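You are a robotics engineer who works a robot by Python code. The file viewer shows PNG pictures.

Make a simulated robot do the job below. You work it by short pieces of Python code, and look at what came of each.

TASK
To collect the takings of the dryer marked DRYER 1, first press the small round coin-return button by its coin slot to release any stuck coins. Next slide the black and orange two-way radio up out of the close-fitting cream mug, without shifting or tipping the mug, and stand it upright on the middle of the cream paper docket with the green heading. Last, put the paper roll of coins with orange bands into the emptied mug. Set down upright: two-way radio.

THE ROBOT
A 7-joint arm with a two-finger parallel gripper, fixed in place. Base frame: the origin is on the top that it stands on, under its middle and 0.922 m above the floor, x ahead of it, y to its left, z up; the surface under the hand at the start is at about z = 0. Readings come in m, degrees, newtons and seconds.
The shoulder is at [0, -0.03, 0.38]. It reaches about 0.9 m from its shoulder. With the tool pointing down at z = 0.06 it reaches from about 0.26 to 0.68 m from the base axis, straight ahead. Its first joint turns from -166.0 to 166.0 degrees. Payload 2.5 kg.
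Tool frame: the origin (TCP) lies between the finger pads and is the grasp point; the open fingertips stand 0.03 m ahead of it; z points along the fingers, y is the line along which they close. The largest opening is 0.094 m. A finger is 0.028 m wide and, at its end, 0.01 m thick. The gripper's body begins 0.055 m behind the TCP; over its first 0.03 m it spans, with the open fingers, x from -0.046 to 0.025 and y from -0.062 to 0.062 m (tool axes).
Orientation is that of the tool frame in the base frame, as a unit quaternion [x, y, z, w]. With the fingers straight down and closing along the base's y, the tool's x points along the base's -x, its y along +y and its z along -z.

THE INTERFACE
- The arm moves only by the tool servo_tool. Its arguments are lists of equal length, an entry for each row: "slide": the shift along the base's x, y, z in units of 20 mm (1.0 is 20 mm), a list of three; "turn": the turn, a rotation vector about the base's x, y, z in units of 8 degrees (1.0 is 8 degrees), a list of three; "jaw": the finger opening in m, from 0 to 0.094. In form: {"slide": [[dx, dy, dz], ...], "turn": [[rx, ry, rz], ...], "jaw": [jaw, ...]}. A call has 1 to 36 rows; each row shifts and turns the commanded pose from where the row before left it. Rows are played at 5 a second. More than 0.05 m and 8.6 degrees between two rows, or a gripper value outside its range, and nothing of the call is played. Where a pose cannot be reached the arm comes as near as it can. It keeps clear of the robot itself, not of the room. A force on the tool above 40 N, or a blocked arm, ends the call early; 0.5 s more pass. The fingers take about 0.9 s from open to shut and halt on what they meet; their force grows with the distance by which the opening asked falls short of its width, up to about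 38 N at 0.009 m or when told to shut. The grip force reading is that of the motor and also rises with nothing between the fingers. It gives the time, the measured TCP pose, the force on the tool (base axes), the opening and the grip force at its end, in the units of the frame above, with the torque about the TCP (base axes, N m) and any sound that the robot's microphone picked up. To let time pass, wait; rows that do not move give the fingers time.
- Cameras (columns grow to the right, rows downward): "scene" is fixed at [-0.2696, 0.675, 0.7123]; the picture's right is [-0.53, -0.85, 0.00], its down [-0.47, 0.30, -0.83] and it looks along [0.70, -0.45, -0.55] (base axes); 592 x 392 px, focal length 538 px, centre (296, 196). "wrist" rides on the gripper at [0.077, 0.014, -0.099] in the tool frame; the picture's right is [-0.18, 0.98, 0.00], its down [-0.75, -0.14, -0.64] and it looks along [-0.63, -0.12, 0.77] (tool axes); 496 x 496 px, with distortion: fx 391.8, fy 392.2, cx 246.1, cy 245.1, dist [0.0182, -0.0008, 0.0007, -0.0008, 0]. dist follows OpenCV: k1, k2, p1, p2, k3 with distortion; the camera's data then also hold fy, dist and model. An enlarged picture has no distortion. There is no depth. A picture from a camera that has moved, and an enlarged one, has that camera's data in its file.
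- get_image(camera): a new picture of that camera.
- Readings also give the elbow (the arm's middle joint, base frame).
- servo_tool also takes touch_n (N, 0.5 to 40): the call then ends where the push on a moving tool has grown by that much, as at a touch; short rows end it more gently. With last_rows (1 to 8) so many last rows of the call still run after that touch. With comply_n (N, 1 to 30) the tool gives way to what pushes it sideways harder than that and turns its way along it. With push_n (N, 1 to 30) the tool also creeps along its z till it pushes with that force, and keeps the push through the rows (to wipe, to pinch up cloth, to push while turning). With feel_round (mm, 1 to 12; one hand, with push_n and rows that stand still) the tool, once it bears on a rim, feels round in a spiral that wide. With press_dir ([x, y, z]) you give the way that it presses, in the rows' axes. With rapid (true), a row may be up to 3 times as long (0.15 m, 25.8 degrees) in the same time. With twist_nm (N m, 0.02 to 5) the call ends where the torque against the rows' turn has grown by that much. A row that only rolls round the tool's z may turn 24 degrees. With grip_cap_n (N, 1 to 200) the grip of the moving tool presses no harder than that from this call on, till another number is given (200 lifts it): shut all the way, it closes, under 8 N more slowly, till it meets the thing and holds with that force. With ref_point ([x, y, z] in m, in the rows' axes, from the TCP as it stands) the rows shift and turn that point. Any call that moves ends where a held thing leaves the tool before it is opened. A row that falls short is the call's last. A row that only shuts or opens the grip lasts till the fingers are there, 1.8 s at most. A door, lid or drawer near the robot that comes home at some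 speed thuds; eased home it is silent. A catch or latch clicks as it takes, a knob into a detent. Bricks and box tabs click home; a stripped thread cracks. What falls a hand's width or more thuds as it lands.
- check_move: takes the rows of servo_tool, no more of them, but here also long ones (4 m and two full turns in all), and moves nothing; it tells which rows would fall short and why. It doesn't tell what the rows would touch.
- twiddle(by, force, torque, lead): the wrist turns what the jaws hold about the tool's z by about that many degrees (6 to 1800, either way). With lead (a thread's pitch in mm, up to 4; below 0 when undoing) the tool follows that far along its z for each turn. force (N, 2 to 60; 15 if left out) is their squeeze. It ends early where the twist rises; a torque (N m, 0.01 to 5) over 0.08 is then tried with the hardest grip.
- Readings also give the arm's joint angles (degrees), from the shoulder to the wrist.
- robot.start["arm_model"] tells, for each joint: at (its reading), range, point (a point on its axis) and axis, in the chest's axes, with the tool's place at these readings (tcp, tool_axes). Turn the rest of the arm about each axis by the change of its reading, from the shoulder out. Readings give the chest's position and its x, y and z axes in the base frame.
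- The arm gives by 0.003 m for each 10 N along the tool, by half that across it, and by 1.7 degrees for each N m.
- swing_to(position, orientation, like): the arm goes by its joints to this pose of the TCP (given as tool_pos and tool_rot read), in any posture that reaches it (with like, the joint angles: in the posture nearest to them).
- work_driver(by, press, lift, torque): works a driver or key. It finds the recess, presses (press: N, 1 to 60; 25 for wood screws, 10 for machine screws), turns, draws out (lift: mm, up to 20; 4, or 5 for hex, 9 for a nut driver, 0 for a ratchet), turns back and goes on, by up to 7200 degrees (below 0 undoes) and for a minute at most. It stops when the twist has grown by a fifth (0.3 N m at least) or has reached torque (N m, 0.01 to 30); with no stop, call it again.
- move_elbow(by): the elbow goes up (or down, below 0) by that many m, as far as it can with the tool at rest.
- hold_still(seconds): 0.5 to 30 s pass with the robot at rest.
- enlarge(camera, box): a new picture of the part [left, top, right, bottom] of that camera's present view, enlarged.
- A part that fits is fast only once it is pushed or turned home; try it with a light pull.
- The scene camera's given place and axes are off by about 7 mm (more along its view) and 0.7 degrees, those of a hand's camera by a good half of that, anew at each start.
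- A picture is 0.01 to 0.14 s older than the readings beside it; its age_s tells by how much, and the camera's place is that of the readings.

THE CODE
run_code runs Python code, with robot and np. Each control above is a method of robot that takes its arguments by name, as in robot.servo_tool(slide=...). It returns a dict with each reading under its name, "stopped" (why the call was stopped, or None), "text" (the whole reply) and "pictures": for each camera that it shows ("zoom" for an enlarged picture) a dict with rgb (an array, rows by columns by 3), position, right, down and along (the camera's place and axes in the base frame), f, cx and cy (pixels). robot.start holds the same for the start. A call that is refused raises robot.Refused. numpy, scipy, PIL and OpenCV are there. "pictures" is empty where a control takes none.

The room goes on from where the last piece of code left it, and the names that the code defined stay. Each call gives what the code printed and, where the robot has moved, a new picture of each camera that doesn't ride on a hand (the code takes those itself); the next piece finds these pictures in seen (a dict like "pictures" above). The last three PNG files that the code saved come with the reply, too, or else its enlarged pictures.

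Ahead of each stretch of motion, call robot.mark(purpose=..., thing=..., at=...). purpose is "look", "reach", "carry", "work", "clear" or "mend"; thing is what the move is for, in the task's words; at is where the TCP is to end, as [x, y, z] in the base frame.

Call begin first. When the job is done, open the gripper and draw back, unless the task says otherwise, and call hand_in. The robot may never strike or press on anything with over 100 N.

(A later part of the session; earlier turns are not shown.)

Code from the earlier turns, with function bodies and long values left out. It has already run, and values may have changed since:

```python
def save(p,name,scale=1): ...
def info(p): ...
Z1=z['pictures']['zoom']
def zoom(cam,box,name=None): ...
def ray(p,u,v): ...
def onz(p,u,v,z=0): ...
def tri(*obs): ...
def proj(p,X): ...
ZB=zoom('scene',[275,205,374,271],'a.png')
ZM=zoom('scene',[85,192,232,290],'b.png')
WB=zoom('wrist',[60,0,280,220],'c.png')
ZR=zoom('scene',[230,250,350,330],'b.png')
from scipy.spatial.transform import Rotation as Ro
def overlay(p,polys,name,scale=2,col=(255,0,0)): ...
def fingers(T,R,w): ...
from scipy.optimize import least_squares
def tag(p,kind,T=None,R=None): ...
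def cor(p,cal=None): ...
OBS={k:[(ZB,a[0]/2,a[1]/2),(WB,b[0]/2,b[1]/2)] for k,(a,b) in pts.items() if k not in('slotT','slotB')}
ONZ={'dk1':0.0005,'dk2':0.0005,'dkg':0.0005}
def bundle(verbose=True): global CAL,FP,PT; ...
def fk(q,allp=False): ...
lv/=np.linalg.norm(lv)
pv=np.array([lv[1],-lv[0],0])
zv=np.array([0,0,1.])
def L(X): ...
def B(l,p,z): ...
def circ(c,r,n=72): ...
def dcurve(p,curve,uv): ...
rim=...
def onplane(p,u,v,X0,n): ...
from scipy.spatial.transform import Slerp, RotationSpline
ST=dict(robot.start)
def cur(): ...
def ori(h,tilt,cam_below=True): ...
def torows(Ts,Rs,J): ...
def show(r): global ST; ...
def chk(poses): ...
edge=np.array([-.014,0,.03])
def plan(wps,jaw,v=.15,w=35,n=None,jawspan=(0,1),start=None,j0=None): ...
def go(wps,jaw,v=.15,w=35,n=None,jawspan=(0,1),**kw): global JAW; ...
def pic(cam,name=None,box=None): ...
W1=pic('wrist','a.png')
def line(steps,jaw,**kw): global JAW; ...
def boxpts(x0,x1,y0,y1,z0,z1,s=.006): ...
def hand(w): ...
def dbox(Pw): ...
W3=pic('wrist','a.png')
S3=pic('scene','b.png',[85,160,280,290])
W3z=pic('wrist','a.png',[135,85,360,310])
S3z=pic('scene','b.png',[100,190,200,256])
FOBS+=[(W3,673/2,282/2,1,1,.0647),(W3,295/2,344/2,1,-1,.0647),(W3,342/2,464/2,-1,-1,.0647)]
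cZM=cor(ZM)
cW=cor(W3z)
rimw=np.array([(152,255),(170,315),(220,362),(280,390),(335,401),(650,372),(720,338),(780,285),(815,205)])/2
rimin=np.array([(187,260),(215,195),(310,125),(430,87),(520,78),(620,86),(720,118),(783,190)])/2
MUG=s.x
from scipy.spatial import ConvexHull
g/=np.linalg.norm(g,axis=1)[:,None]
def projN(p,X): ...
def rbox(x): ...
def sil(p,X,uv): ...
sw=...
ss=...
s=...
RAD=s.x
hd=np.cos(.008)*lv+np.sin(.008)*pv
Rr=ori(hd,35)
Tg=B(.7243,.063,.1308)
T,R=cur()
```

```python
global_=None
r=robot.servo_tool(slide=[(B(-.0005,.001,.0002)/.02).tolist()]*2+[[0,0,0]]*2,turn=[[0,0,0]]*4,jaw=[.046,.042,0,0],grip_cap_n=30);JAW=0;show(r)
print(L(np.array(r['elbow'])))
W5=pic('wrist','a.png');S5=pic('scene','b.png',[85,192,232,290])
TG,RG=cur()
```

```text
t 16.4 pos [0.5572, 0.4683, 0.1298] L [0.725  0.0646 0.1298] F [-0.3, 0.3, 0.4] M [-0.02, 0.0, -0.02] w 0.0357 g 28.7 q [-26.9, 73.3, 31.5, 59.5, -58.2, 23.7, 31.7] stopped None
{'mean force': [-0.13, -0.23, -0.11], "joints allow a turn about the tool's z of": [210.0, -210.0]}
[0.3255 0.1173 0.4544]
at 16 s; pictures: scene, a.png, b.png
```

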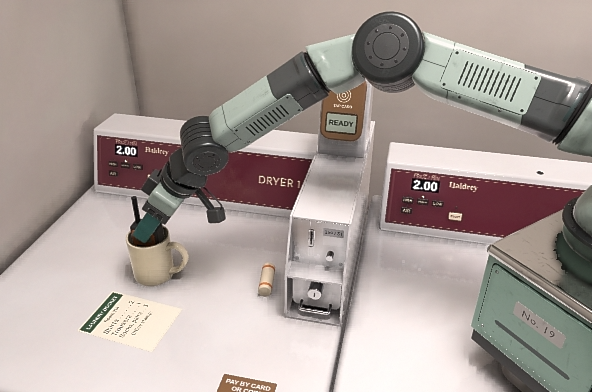

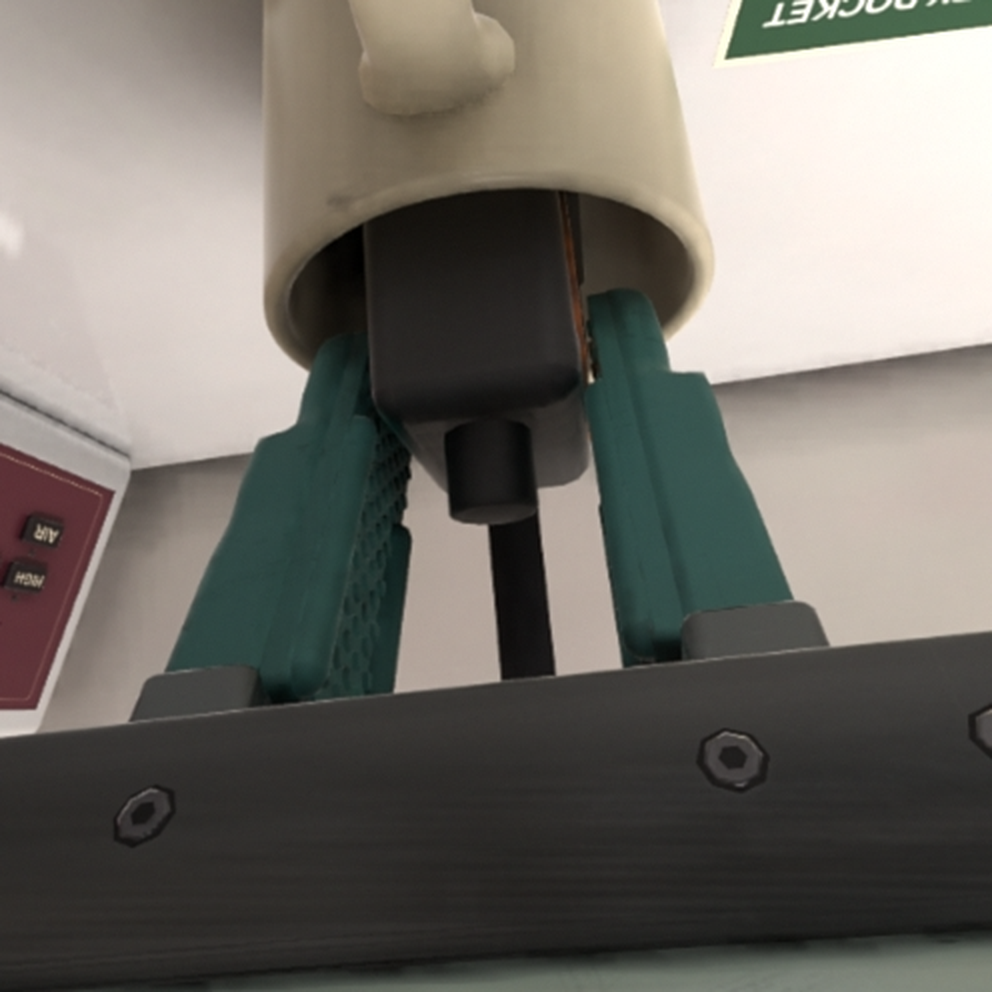

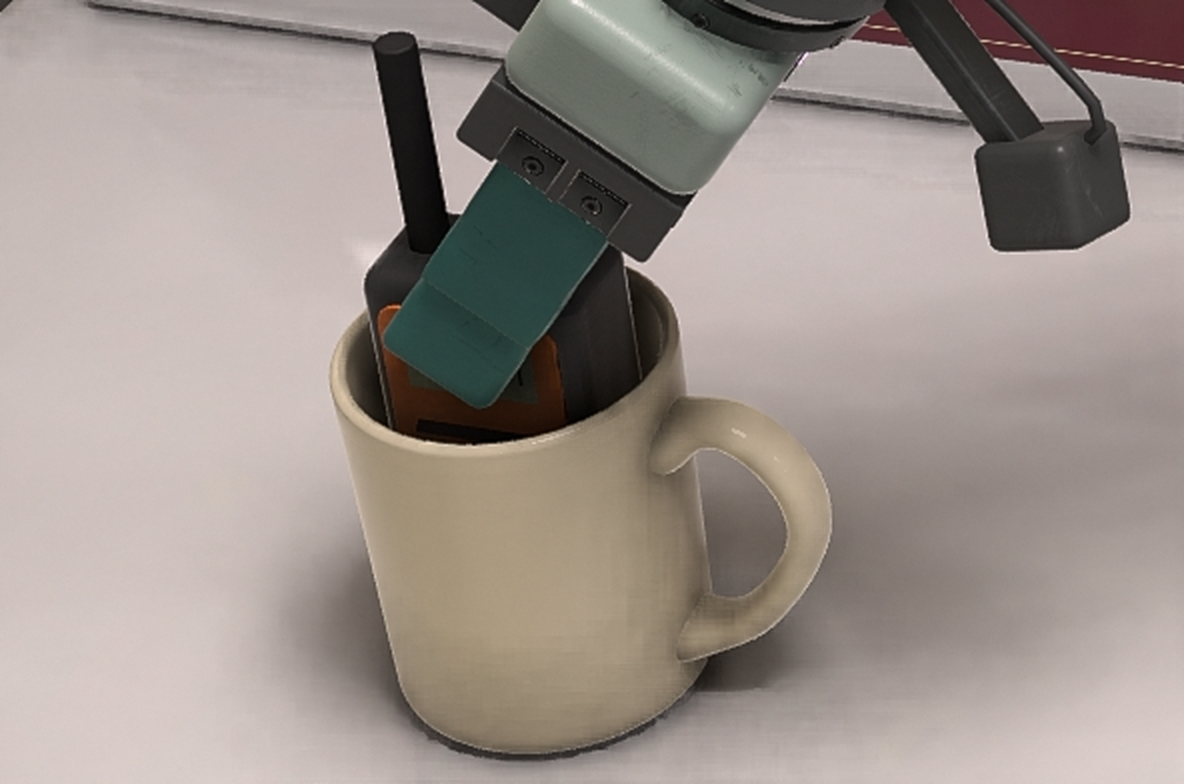

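```python
Tu=TG+B(0,-.0005,.112)
print(robot.check_move(**torows(*plan([(Tu,RG)],0,n=14)))['text'])
robot.mark(purpose='carry',thing='two-way radio',at=Tu.tolist())
go([(Tu,RG)],0,n=14)
W6=pic('wrist','a.png');S6=pic('scene','b.png',[20,125,270,290]);S6b=pic('scene','c.png',[85,192,232,290])
```

```text
every row is in reach
t 19.6 pos [0.5571, 0.4671, 0.2437] L [0.7241 0.0654 0.2437] F [-0.5, 0.4, -1.9] M [-0.03, 0.05, -0.02] w 0.0357 g 28.5 q [-23.3, 64.0, 39.6, 61.5, -54.8, 33.9, 26.7] stopped None
{"joints allow a turn about the tool's z of": [210.0, -200.0]}
at 20 s; pictures: scene, a.png, b.png, c.png
```

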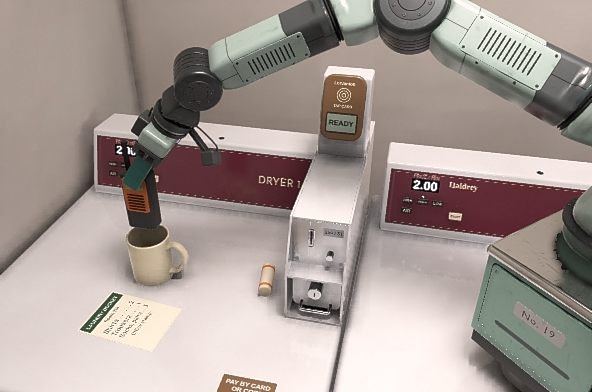

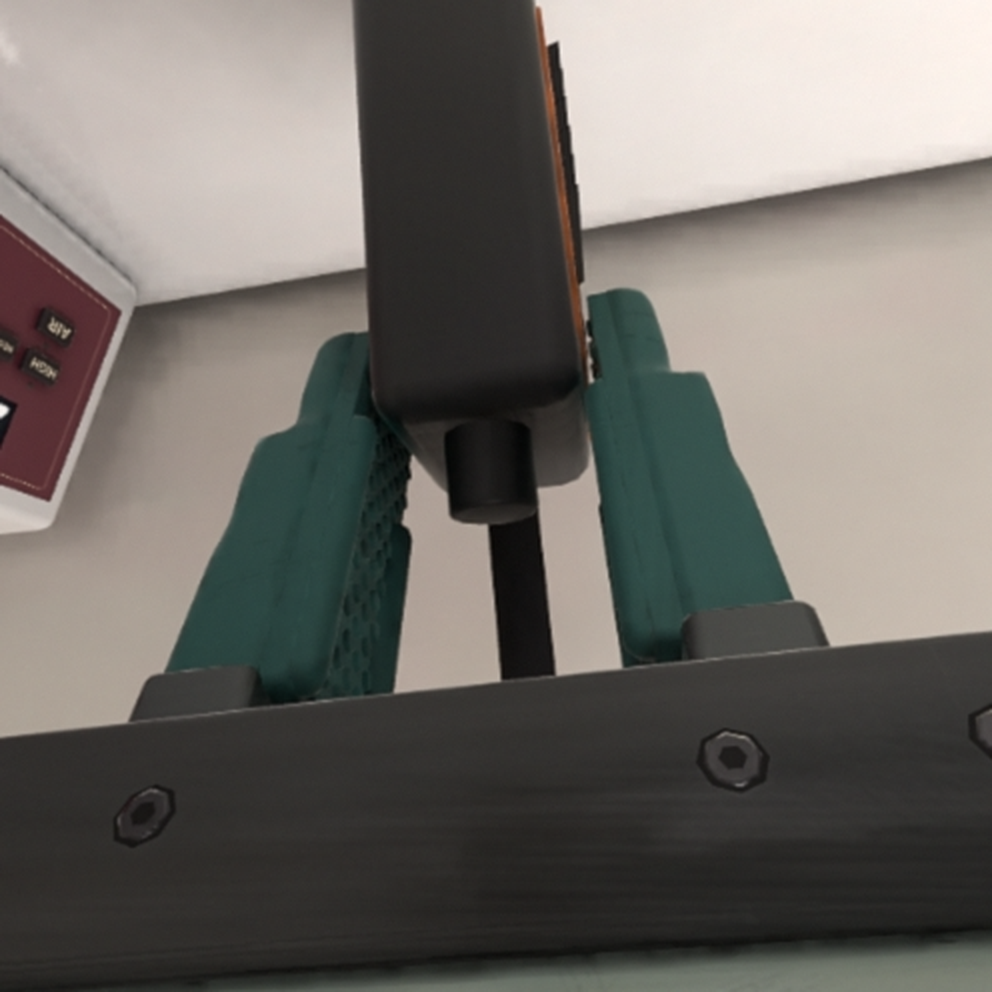

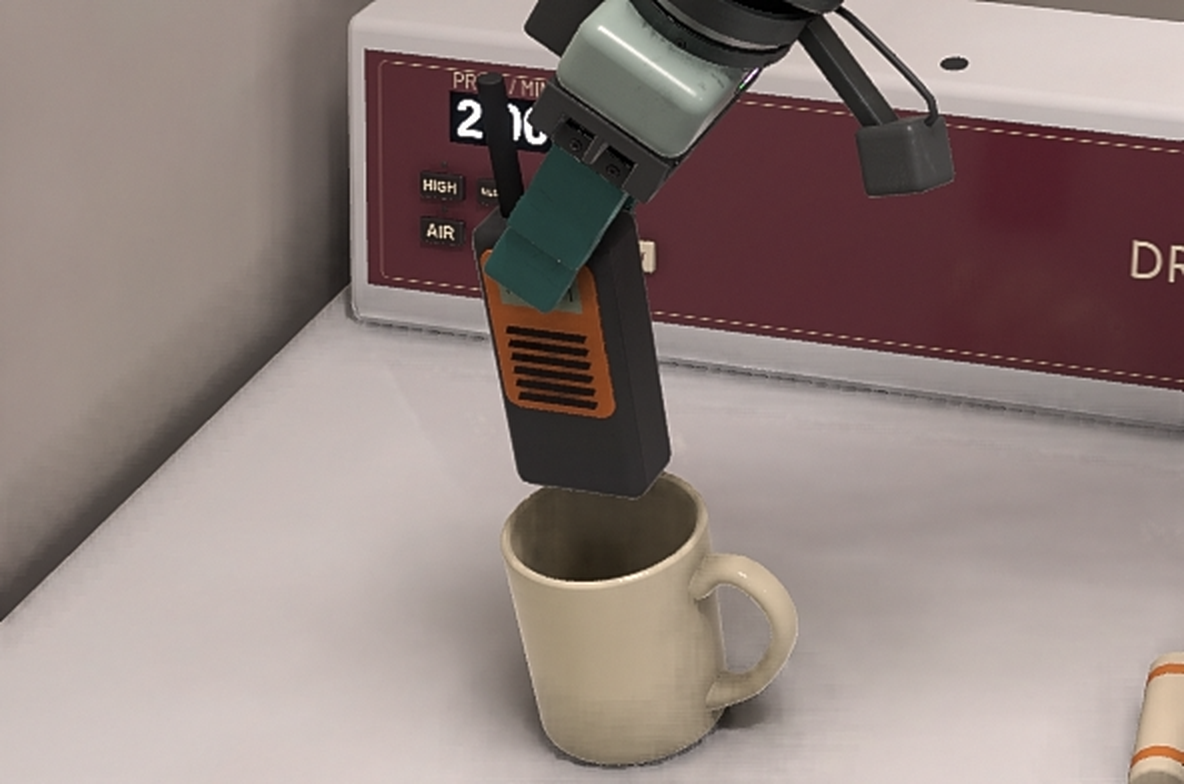

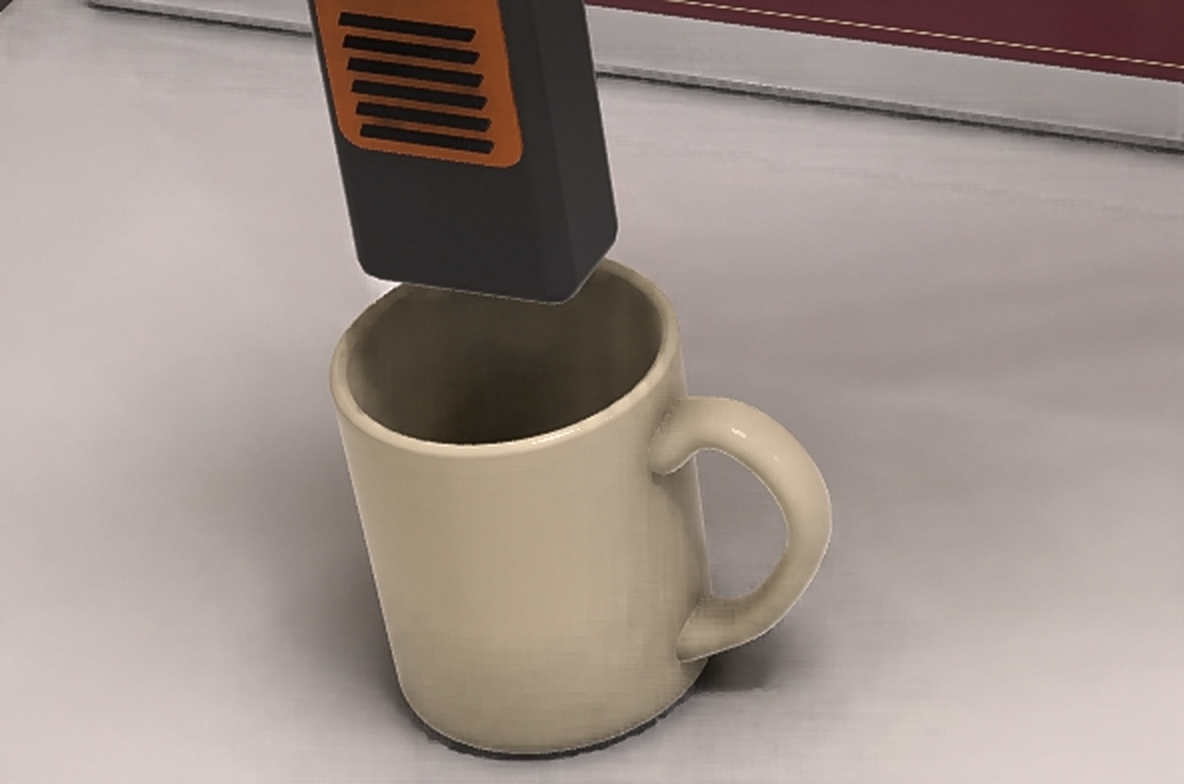

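```python
T,R=cur();c=cor(S6b)
foot=[L(onplane(c,u/2,v/2,T-.0135*pv,pv)) for u,v in[(380,279),(555,303)]];print(foot)
zb=np.mean([f[2] for f in foot]);drop=T[2]-zb;print('TCP above foot',drop,'mug floor',TG[2]-drop)
DK=np.mean([PT['dk%d'%i] for i in(1,2,3,4)],0);d=L(DK);print(d)
assert zb>.11 and .115<drop<.13
Td=B(d[0]-.0128,d[1],drop+.010)
wps=[(B(.718,-.022,.236),RG),(B(d[0]-.0128,d[1],.175),RG),(Td,RG)]
P_,Q,J=plan(wps,0,v=.12)
print(np.array([L(t) for t in P_])-[0,0,drop])
robot.mark(purpose='carry',thing='two-way radio',at=(Td-.01*zv).tolist())
go(wps,0,v=.12)
S7=pic('scene','b.png',[40,225,240,357])
```

```text
[array([0.7593, 0.0519, 0.1191]), array([0.716 , 0.0519, 0.1195])]
TCP above foot 0.12440142006434554 mug floor 0.005398579935654457
[ 0.7247 -0.0592  0.0005]
[[ 0.7241  0.0654  0.1193]
 [ 0.7238  0.0597  0.1193]
 [ 0.723   0.0441  0.119 ]
 [ 0.7217  0.0232  0.1179]
 [ 0.7203  0.0022  0.1158]
 [ 0.7187 -0.0155  0.113 ]
 [ 0.7169 -0.0305  0.1071]
 [ 0.7145 -0.0452  0.0903]
 [ 0.7125 -0.056   0.0679]
 [ 0.7119 -0.0592  0.0467]
 [ 0.7119 -0.0592  0.0282]
 [ 0.7119 -0.0592  0.0148]
 [ 0.7119 -0.0592  0.01  ]]
t 22.4 pos [0.4609, 0.5483, 0.1324] L [ 0.7138 -0.0601  0.1324] F [0.1, 0.4, -1.9] M [-0.04, 0.03, 0.01] w 0.0357 g 28.3 q [-40.5, 70.3, 25.2, 62.7, -63.8, 24.4, 51.2] stopped None
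{"joints allow a turn about the tool's z of": [200.0, -230.0]}
at 22 s; pictures: scene, b.png
```

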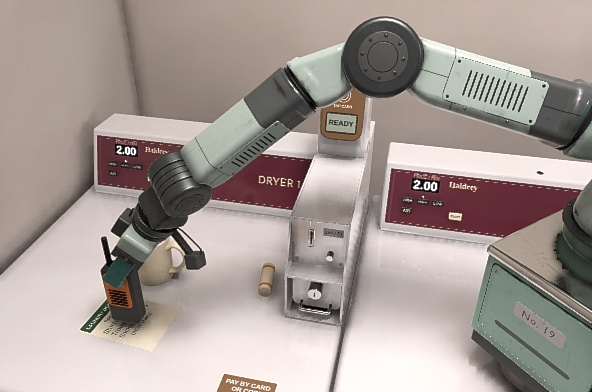

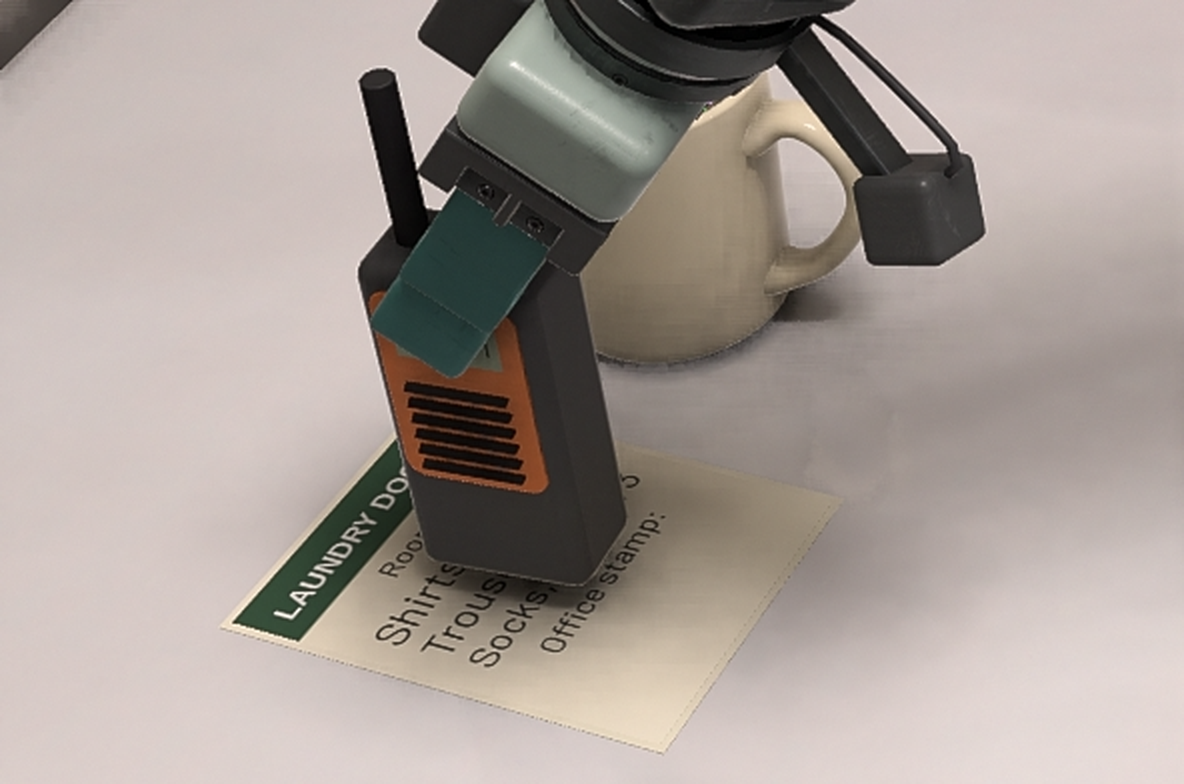

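```python
T,R=cur();print(np.degrees(Ro.from_matrix(R@RG.T).as_rotvec()))
r=line([B(-.0005,.0002,-.002)]*2+[B(0,0,-.001)]*9,0,touch_n=2.0)
S8=pic('scene','b.png',[40,225,240,357]);W8=pic('wrist','a.png')
```

```text
[-0.0419  0.101   0.0131]
t 25.2 pos [0.4594, 0.5472, 0.1229] L [ 0.7119 -0.0603  0.1229] F [-0.1, -0.1, -0.2] M [-0.03, -0.01, -0.02] w 0.0357 g 28.4 q [-41.0, 71.0, 24.0, 62.8, -64.4, 23.2, 52.4] stopped stopped in row 11: the force on the tool changed by as much as was asked; the commanded pose now lies on the row's line, as far along as the tool got
{"joints allow a turn about the tool's z of": [200.0, -230.0], 'stopped in row 11': "the force on the tool changed by as much as was asked; the commanded pose now lies on the row's line, as far along as the tool got"}
at 25 s; pictures: scene, b.png, a.png
```

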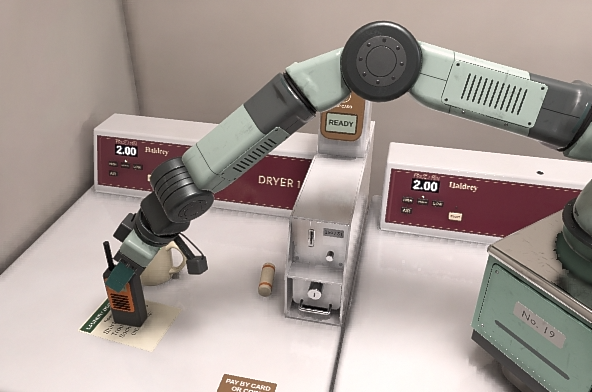

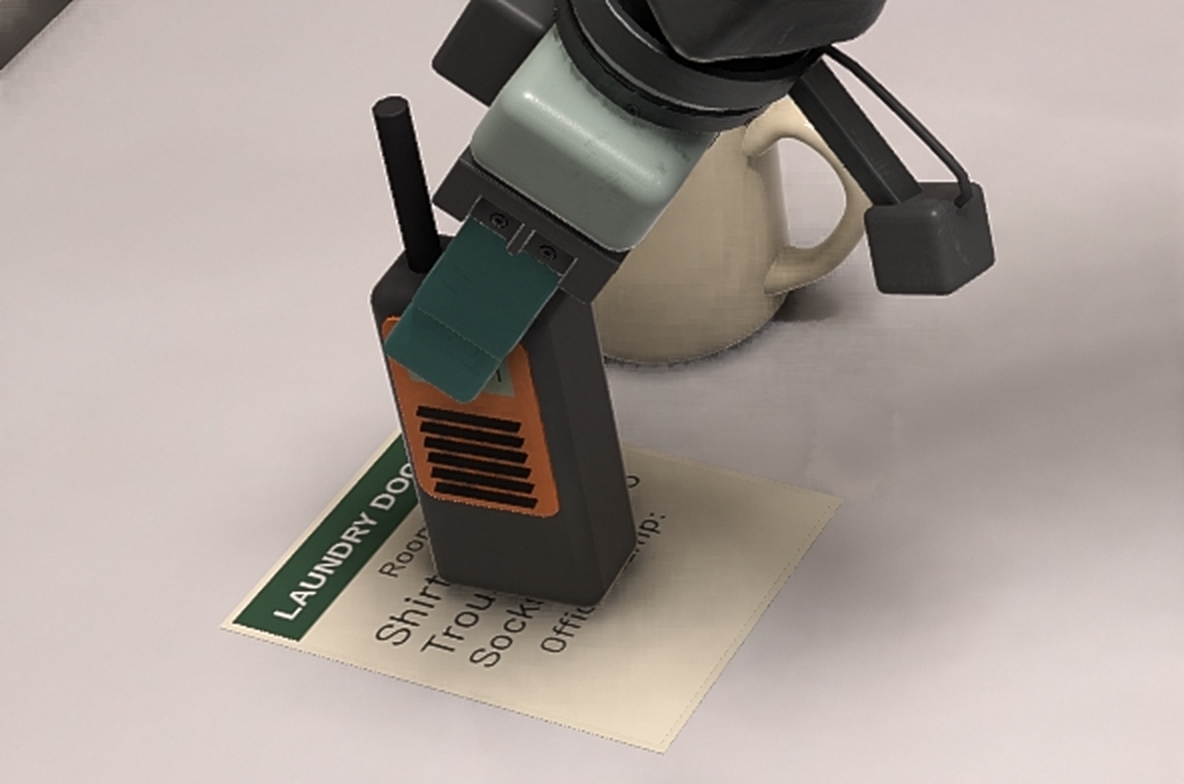

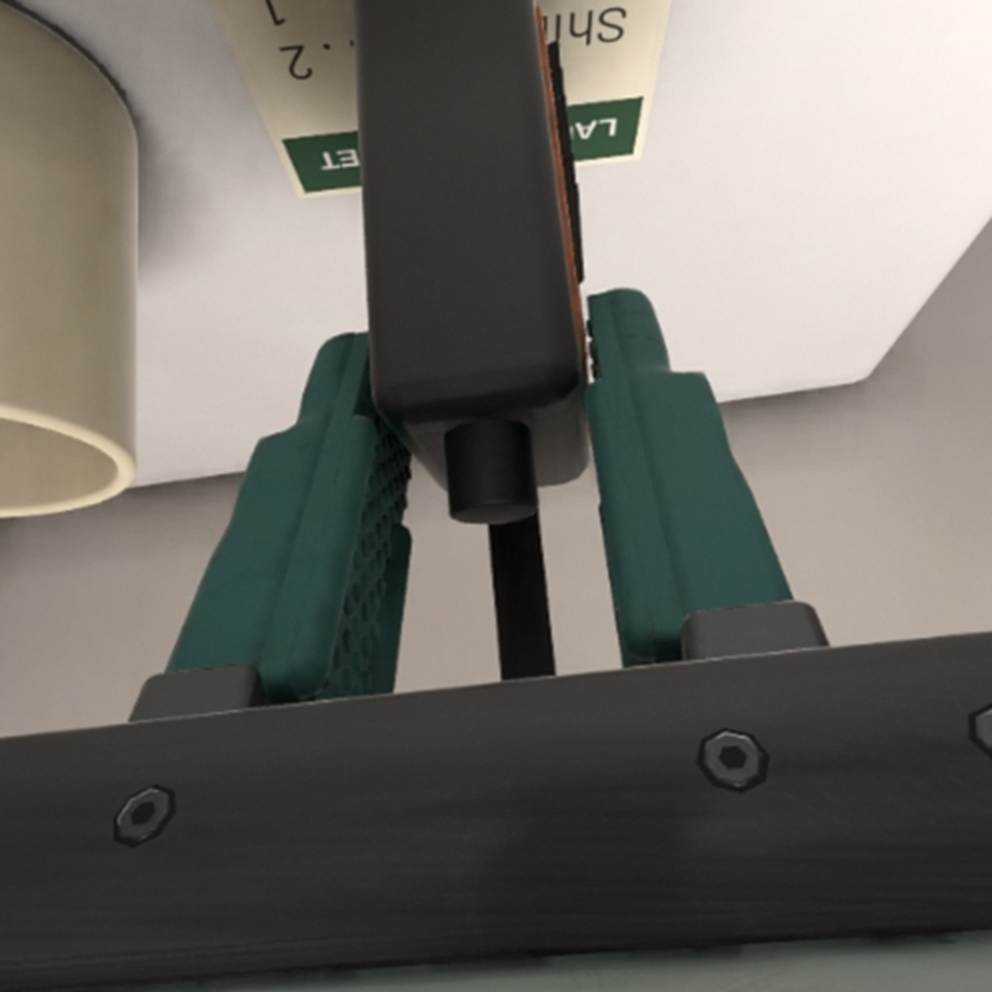

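```python
def cyl(c,a,h,r,n=48):
    a=a/np.linalg.norm(a);u=np.cross(a,[.1,.2,1]);u/=np.linalg.norm(u);v=np.cross(a,u);t=np.linspace(0,2*np.pi,n,endpoint=False)
    ring=np.outer(np.cos(t),u)+np.outer(np.sin(t),v)
    return np.vstack([c+s*(h-e)*a+(r-f)*ring for s in(-1,1) for e,f in((0,.001),(.001,0))])
def rollpts(x): return cyl(B(x[0],x[1],x[2]),np.cos(x[3])*pv+np.sin(x[3])*lv,x[4],x[5])
ss=np.array([(279,400),(286,355),(302,270),(318,185),(328,148),(350,128),(385,123),(420,134),(445,158),(447,200),(432,290),(417,380),(405,432),(380,452),(345,456),(305,444),(285,425)])/2
sw=np.array([(752,597),(765,565),(806,478),(850,388),(870,350),(890,343),(925,353),(955,376),(965,397),(947,440),(902,530),(855,618),(835,643),(800,641),(768,622)])/2
s=least_squares(lambda x:np.r_[sil(cor(ZR),rollpts(x),ss),sil(cor(WB),rollpts(x),sw)],[.515,.085,.012,.17,.035,.012],x_scale=[.01,.01,.01,.3,.01,.01])
ROLL=s.x;print(ROLL,np.degrees(ROLL[3]),s.fun.round(1))
print('W1 check',sil(cor(W1),rollpts(ROLL),np.array([(845,100),(863,10),(880,131),(925,100),(970,5)])/2))
print('wall',L(tri((cor(ZB),183/2,130/2),(cor(WB),706/2,543/2))[0]),L(onz(cor(ZR),540/2,663/2,0)),L(tri((cor(ZR),539/2,228/2),(cor(WB),858/2,158/2))[0]))
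cZM=cor(ZM);mc=MUG[:3]
print('handle',L(tri((cZM,672/2,437/2),(cor(W3),455/2,125/2))[0]))
for ang in(0,10):
  hdv=-np.cos(np.radians(ang))*lv+np.sin(np.radians(ang))*pv;print([L(onplane(cZM,u/2,v/2,mc,np.cross(hdv,zv))) for u,v in[(730,399),(790,430),(830,520)]])
```

```text
[0.5139 0.0841 0.0136 0.1475 0.0352 0.0129] 8.450152005112095 [-1.4 -0.9 -0.9 -1.  -1.2 -0.3 -0.5 -0.4  0.5  1.2  0.7  0.2  0.1  0.4
 -0.3 -0.3 -0.5 -0.5 -0.7 -0.2 -0.4 -1.2 -1.1  1.1  0.6  0.   1.8  2.9
  2.5  0.7  0.7  0.3]
W1 check [-0.4257  2.8257 -3.3356 -2.519  -2.5256]
wall [0.4602 0.0458 0.1956] [0.4603 0.007  0.    ] [0.4599 0.0054 0.1055]
handle [0.698  0.0636 0.0747]
[array([0.6818, 0.0632, 0.0895]), array([0.6677, 0.0632, 0.083 ]), array([0.6605, 0.0632, 0.0574])]
[array([0.6865, 0.0722, 0.082 ]), array([0.6734, 0.0745, 0.0734]), array([0.6666, 0.0757, 0.0464])]
at 25 s; pictures: none, as the robot has not moved
```

```python
def hand(w):
    h=w/2+.001;d={}
    d['tips']=np.vstack([boxpts(-.014,.014,s*h,s*(h+.0095),0,.03,.003) for s in(-1,1)])
    d['fing']=np.vstack([boxpts(-.0145,.0145,s*h,s*(h+.014),-.07,.001,.003) for s in(-1,1)])
    d['body']=np.vstack([boxpts(-.025,.025,-.047,.047,-.11,-.055),boxpts(-.046,-.025,-.025,.025,-.11,-.058)])
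    d['cam']=np.array([.077,.014,-.099])+boxpts(-.017,.017,-.017,.017,-.028,.002)@np.array([[-.18,.98,0],[-.75,-.14,-.64],[-.63,-.12,.77]])
    return d
def pick(theta,phi,dyaw,s,clr=.002,wopen=.036,roll=None):
    roll=ROLL if roll is None else roll
    a0=np.cos(roll[3])*pv+np.sin(roll[3])*lv;near=B(roll[0],roll[1],.0122+ZT)-.035*a0
    y=roll[3]+np.radians(dyaw);a=np.cos(y)*pv+np.sin(y)*lv
    R=ori(a,theta,False);up=zv
    Q=Ro.from_rotvec(-a*np.radians(phi)).as_matrix();R=Q@R;up=Q@zv
    T=near+s*a0-R@edge
    low=(T+hand(wopen)['tips']@R.T)[:,2].min()-ZT;d=(low-clr)/up[2]
    return T-d*up,R,d
ZT=0.0
for th,ph,dy in [(60,0,-10),(60,5,-5),(60,8,-3),(60,10,0),(60,6,-6),(65,5,-5),(65,8,-2),(55,6,-6)]:
    T,R,d=pick(th,ph,dy,.016)
    print(th,ph,dy,L(T),'d',round(d,4),'len',round(d/np.sin(np.radians(th))/np.cos(np.radians(th)),4),{k:(round(float(dbox(T+v@R.T).min()),4),round(float((T+v@R.T)[:,2].min()),4)) for k,v in hand(.036).items()})
for al in(20,23,26,30):
    R=ori(lv,al);T=B(.7373+.022,.0632,.073)-R@edge
    print(al,L(T));chk([(B(.66,-.06,.2),RG),(T+B(-.01,0,.10),R),(T,R)])
T,R,d=pick(60,6,-6,.016);sl=Slerp([0,1],Ro.from_matrix([RG,R]))
chk([(B(.655,-.06,.15),RG),(B(.58,-.03,.13),sl(.5).as_matrix()),(T+.05*zv,R),(T,R)])
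```

```text
60 0 -10 [0.5116 0.0464 0.0291] d 0.0102 len 0.0236 {'tips': (0.0203, 0.002), 'fing': (0.0164, 0.0161), 'body': (0.0036, 0.0183), 'cam': (0.0193, 0.1352)}
60 5 -5 [0.5117 0.0463 0.0315] d 0.0077 len 0.0179 {'tips': (0.0199, 0.002), 'fing': (0.015, 0.0156), 'body': (0.003, 0.0185), 'cam': (0.0264, 0.1396)}
60 8 -3 [0.5122 0.0462 0.0328] d 0.0063 len 0.0145 {'tips': (0.0198, 0.002), 'fing': (0.0147, 0.0153), 'body': (0.0036, 0.0186), 'cam': (0.0322, 0.1418)}
60 10 0 [0.5121 0.046  0.0337] d 0.0053 len 0.0123 {'tips': (0.0192, 0.002), 'fing': (0.0128, 0.0151), 'body': (0.0014, 0.0186), 'cam': (0.0346, 0.1424)}
60 6 -6 [0.5124 0.0463 0.032 ] d 0.0073 len 0.0168 {'tips': (0.0201, 0.002), 'fing': (0.016, 0.0155), 'body': (0.0053, 0.0186), 'cam': (0.0299, 0.1404)}
65 5 -5 [0.5114 0.044  0.0298] d 0.0077 len 0.0202 {'tips': (0.0196, 0.002), 'fing': (0.0144, 0.0134), 'body': (0.0034, 0.0105), 'cam': (0.0294, 0.1319)}
65 8 -2 [0.5114 0.0439 0.0311] d 0.0063 len 0.0164 {'tips': (0.0189, 0.002), 'fing': (0.0126, 0.0131), 'body': (0.0026, 0.0106), 'cam': (0.0329, 0.1341)}
55 6 -6 [0.5127 0.0487 0.0335] d 0.0073 len 0.0155 {'tips': (0.0201, 0.002), 'fing': (0.0163, 0.0177), 'body': (0.005, 0.0265), 'cam': (0.0295, 0.1471)}
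20 [0.7359 0.0632 0.0964]
every row is in reach
23 [0.7347 0.0632 0.0951]
every row is in reach
26 [0.7336 0.0632 0.0938]
every row is in reach
30 [0.7322 0.0632 0.092 ]
every row is in reach
every row is in reach
at 25 s; pictures: scene
```

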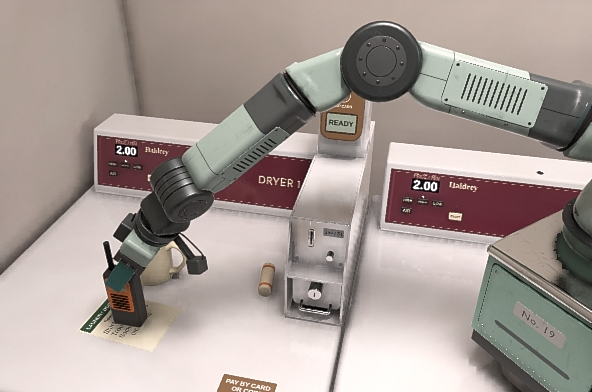

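```python
LM=np.array([lv,pv,zv]).T
def dradio(Pw):
    Q=Pw@LM
    def bx(c,h): return np.linalg.norm(np.maximum(np.abs(Q-c)-h,0),axis=1)
    return np.minimum(bx([.7247,-.06,.064],[.027,.018,.064]),bx([.74,-.06,.14],[.005,.005,.03]))
def dmug(Pw):
    Q=Pw@LM;m=L(MUG[:3]);r=np.hypot(Q[:,0]-m[0],Q[:,1]-m[1]);z=Q[:,2]
    rm=.0385-.002*(1-np.clip(z/.094,0,1))
    d=np.hypot(r-rm,np.maximum(z-.0937,0))-.0019
    h=np.linalg.norm(np.maximum(np.abs(Q-[.679,.0635,.05])-[.019,.007,.039],0),axis=1)
    return np.minimum(d,h)
def clear(P_,Q,J,extra=None):
    for t,q,j in zip(P_[1:],Q[1:],J):
        H=np.vstack(list(hand(j).values())+([extra] if extra is not None else []));X=t+H@q.T
        print(L(t),'jaw %.3f box %.3f radio %.3f mug %.3f table %.3f'%(j,dbox(X).min(),dradio(X).min(),dmug(X).min(),X[:,2].min()))
Tk,Rk,d=pick(60,5,-10,.017,wopen=.038)
Tkp=Tk-.04*Rk[:,2]+B(.008,0,.015)
T,R=cur();Tc=T+B(-.055,0,.025);sl=Slerp([0,1],Ro.from_matrix([R,Rk]))
clear(*plan([(Tc,R)],.056,j0=.056));print()
wps=[(B(.565,-.045,.115),sl(.62).as_matrix()),(Tkp,Rk)]
P_,Q,J=plan(wps,.038,w=42,start=(Tc,R),j0=.056,jawspan=(.4,1));clear(P_,Q,J)
rows=torows(np.vstack([T,P_]),np.concatenate([[R],Q]),np.r_[.056,J]);print(np.linalg.norm(rows['turn'],axis=1).max()*8);print(robot.check_move(**rows)['text'])
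clear(*plan([(Tk,Rk)],.038,start=(Tkp,Rk),j0=.038,n=6))
```

```text
[ 0.6953 -0.0603  0.1305] jaw 0.056 box 0.115 radio 0.011 mug 0.049 table 0.098
[ 0.6736 -0.0603  0.1403] jaw 0.056 box 0.104 radio 0.011 mug 0.059 table 0.108
[ 0.6569 -0.0603  0.1479] jaw 0.056 box 0.099 radio 0.017 mug 0.070 table 0.115

[ 0.6555 -0.0603  0.1478] jaw 0.056 box 0.098 radio 0.017 mug 0.070 table 0.115
[ 0.6513 -0.0603  0.1476] jaw 0.056 box 0.095 radio 0.020 mug 0.072 table 0.113
[ 0.6447 -0.0601  0.1469] jaw 0.056 box 0.092 radio 0.026 mug 0.075 table 0.111
[ 0.6363 -0.0597  0.1455] jaw 0.056 box 0.088 radio 0.033 mug 0.079 table 0.108
[ 0.6268 -0.0589  0.1434] jaw 0.056 box 0.085 radio 0.042 mug 0.082 table 0.104
[ 0.6169 -0.0577  0.1405] jaw 0.056 box 0.083 radio 0.050 mug 0.083 table 0.100
[ 0.6073 -0.0562  0.137 ] jaw 0.056 box 0.082 radio 0.058 mug 0.084 table 0.096
[ 0.598  -0.0544  0.1331] jaw 0.056 box 0.083 radio 0.066 mug 0.086 table 0.093
[ 0.589  -0.0524  0.1288] jaw 0.054 box 0.085 radio 0.074 mug 0.088 table 0.087
[ 0.5803 -0.05    0.1241] jaw 0.053 box 0.087 radio 0.079 mug 0.090 table 0.082
[ 0.572  -0.0475  0.1193] jaw 0.051 box 0.089 radio 0.085 mug 0.093 table 0.077
[ 0.5641 -0.0446  0.1144] jaw 0.050 box 0.076 radio 0.086 mug 0.096 table 0.073
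[ 0.5564 -0.0397  0.1085] jaw 0.049 box 0.063 radio 0.087 mug 0.099 table 0.069
[ 0.5491 -0.0319  0.1014] jaw 0.047 box 0.051 radio 0.091 mug 0.100 table 0.064
[ 0.5422 -0.022   0.0933] jaw 0.045 box 0.042 radio 0.097 mug 0.101 table 0.058
[ 0.536  -0.0114  0.085 ] jaw 0.044 box 0.037 radio 0.103 mug 0.102 table 0.053
[ 0.531  -0.0015  0.0775] jaw 0.042 box 0.032 radio 0.110 mug 0.103 table 0.049
[0.5272 0.0062 0.0716] jaw 0.041 box 0.030 radio 0.115 mug 0.105 table 0.042
[0.5249 0.0111 0.0678] jaw 0.040 box 0.028 radio 0.118 mug 0.106 table 0.038
[0.5242 0.0128 0.0665] jaw 0.038 box 0.027 radio 0.118 mug 0.107 table 0.037
7.9731098749947975
every row is in reach
[0.5232 0.0159 0.0634] jaw 0.038 box 0.026 radio 0.119 mug 0.107 table 0.034
[0.5211 0.0229 0.0564] jaw 0.038 box 0.024 radio 0.121 mug 0.107 table 0.027
[0.5188 0.0301 0.0491] jaw 0.038 box 0.018 radio 0.123 mug 0.108 table 0.019
[0.5166 0.0373 0.0417] jaw 0.038 box 0.013 radio 0.125 mug 0.106 table 0.012
[0.5144 0.0443 0.0347] jaw 0.038 box 0.010 radio 0.128 mug 0.104 table 0.005
[0.5135 0.0474 0.0316] jaw 0.038 box 0.009 radio 0.129 mug 0.104 table 0.002
at 25 s; pictures: scene
```

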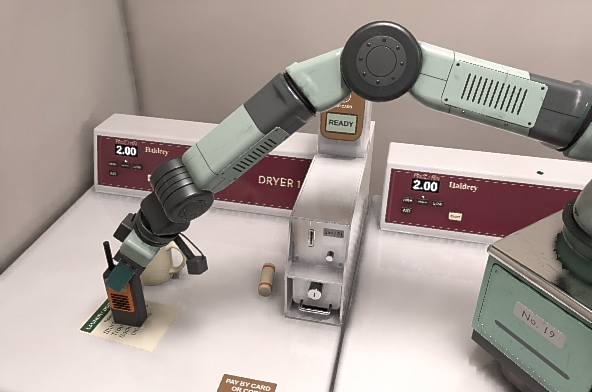

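```python
robot.mark(purpose='clear',thing='two-way radio',at=Tc.tolist())
line([np.zeros(3)],.058)
assert ST['gripper_width']>.052
go([(Tc,R)],.058,n=5)
robot.mark(purpose='reach',thing='paper roll of coins',at=Tk.tolist())
go(wps,.039,w=38,jawspan=(.4,1))
T,R=cur();print(np.degrees(Ro.from_matrix(R@Rk.T).as_rotvec()),L(T-Tkp),L(np.array(ST['elbow'])))
W9=pic('wrist','a.png');S9=pic('scene','b.png',[60,200,350,392])
```

```text
t 26.1 pos [0.4595, 0.5472, 0.123] L [ 0.712  -0.0603  0.123 ] F [-0.5, 0.0, -0.6] M [0.0, 0.0, -0.02] w 0.0574 g 0.1 q [-40.9, 70.9, 24.0, 62.8, -64.4, 23.2, 52.4] stopped None
{'mean force': [-0.41, -0.37, 0.1], "joints allow a turn about the tool's z of": [200.0, -230.0]}
t 27.6 pos [0.4215, 0.5073, 0.1499] L [ 0.6569 -0.0591  0.1499] F [0.1, -0.2, 0.3] M [0.01, 0.0, 0.03] w 0.0574 g 0.0 q [-46.5, 58.6, 11.1, 82.2, -70.4, 12.9, 70.9] stopped None
{"joints allow a turn about the tool's z of": [220.0, -250.0]}
t 32.2 pos [0.3779, 0.3633, 0.0655] L [0.5241 0.0116 0.0655] F [1.0, 0.0, -0.6] M [0.02, -0.01, -0.01] w 0.0408 g 0.0 q [-53.9, 81.5, 18.3, 63.6, -71.1, 87.6, -34.8] stopped None
{"joints allow a turn about the tool's z of": [260.0, -130.0]}
[ 0.2216  0.2162 -0.092 ] [-0.0001 -0.0012 -0.001 ] [ 0.3385 -0.0472  0.4001]
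at 32 s; pictures: scene, a.png, b.png
```

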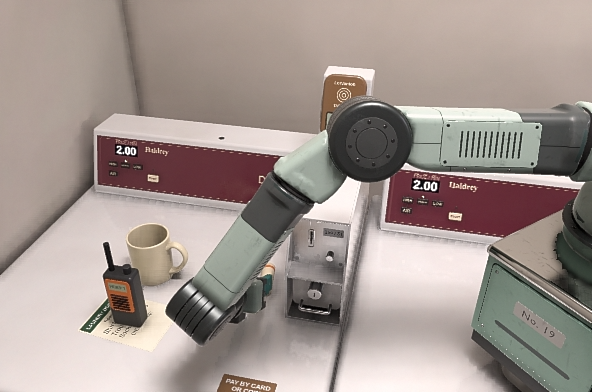

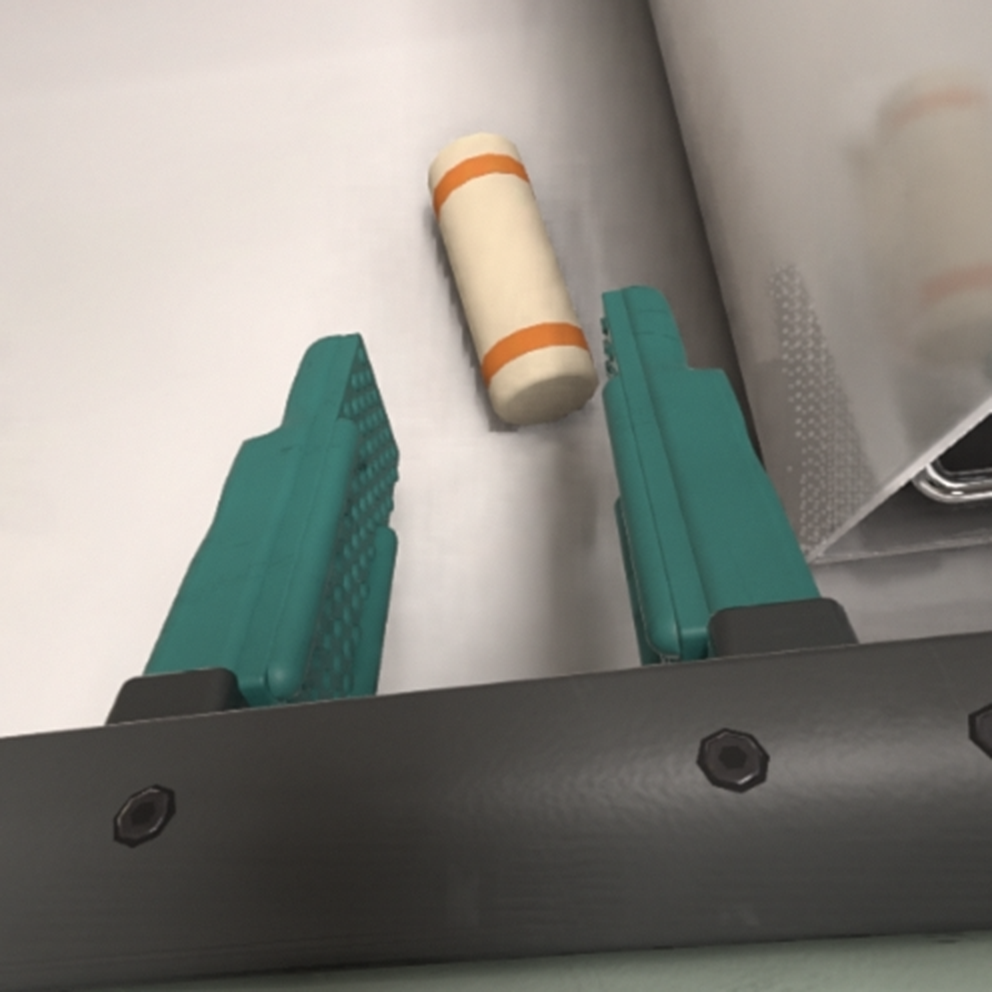

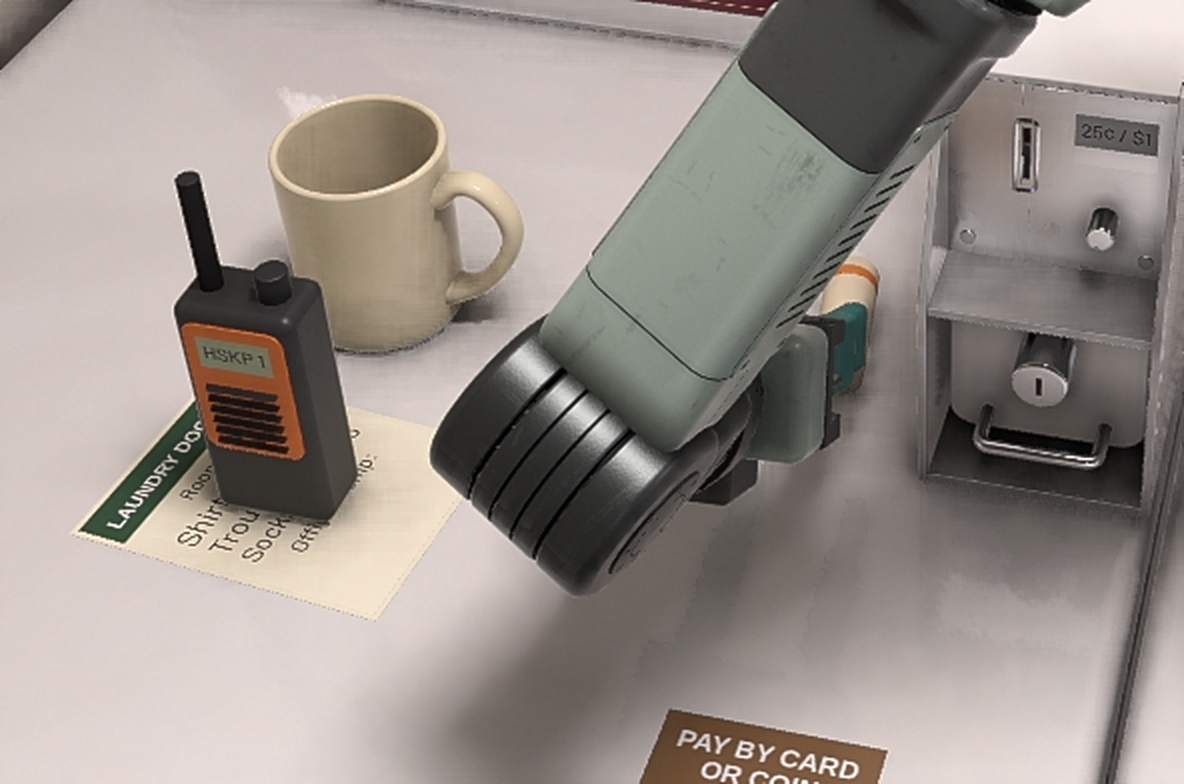

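```python
s9=np.array([(429,178),(436,215),(460,295),(484,372),(494,408),(520,423),(555,418),(585,403),(597,378),(583,335),(555,250),(527,172),(514,143),(483,133),(450,143)])/2
print(sil(cor(W9),rollpts(ROLL),s9).round(1))
s=least_squares(lambda x:np.r_[.4*sil(cor(ZR),rollpts(x),ss),.4*sil(cor(WB),rollpts(x),sw),sil(cor(W9),rollpts(x),s9)],ROLL,x_scale=[.01,.01,.01,.3,.01,.01]);print(s.x,np.degrees(s.x[3]));ROLL2=s.x
s=least_squares(lambda x:sil(cor(W9),rollpts([x[0],x[1],x[4],x[2],x[3],x[4]]),s9),[.514,.084,.15,.035,.0125],x_scale=[.01,.01,.3,.01,.01]);print(s.x)
print('wall',[L(onz(cor(W9),u/2,v/2,0)) for u,v in[(808,562),(715,280),(650,5)]],L(tri((cor(W9),808/2,562/2),(cor(ZR),540/2,663/2))[0]))
T,R=cur()
print('body edge',[R.T@(onplane(cor(S9),u/2,v/2,T+R[:,0]*x,R[:,0])-T) for u,v,x in[(845,320,.023),(839,441,-.024)]])
```

```text
[-1.5 -0.7 -0.9 -1.4 -1.1 -1.3 -0.8 -0.2 -0.6 -0.   1.   0.9  1.3  1.1
  0.9]
[0.5137 0.0841 0.0142 0.1429 0.0353 0.0127] 8.188305212400433
[0.5136 0.0854 0.1412 0.0357 0.0128]
wall [array([0.4546, 0.0067, 0.    ]), array([0.4594, 0.0844, 0.    ]), array([0.4585, 0.1846, 0.    ])] [0.4579 0.0043 0.0047]
body edge [array([ 0.023 ,  0.048 , -0.0575]), array([-0.024 ,  0.0503, -0.0638])]
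at 32 s; pictures: none, as the robot has not moved
```

```python
T,R=cur()
go([(Tk+B(0,-.0005,.0008),R)],.039,n=8,touch_n=4)
W10=pic('wrist','a.png');S10=pic('scene','b.png',[200,235,350,335])
T,R=cur();print({k:(round(float(dbox(T+v@R.T).min()),4),round(float((T+v@R.T)[:,2].min()),4)) for k,v in hand(ST['gripper_width']).items()},L(T+R@edge))
```

```text
t 34.8 pos [0.3976, 0.3306, 0.0307] L [0.5148 0.0486 0.0307] F [0.0, 0.7, -0.2] M [0.02, 0.0, 0.04] w 0.0408 g 0.1 q [-50.7, 83.9, 17.5, 66.0, -74.2, 84.0, -32.1] stopped None
{"joints allow a turn about the tool's z of": [210.0, -140.0]}
{'tips': (0.0191, 0.0009), 'fing': (0.0166, 0.0147), 'body': (0.0103, 0.0183), 'cam': (0.0319, 0.1393)} [0.5119 0.0673 0.0035]
at 35 s; pictures: scene, a.png, b.png
```

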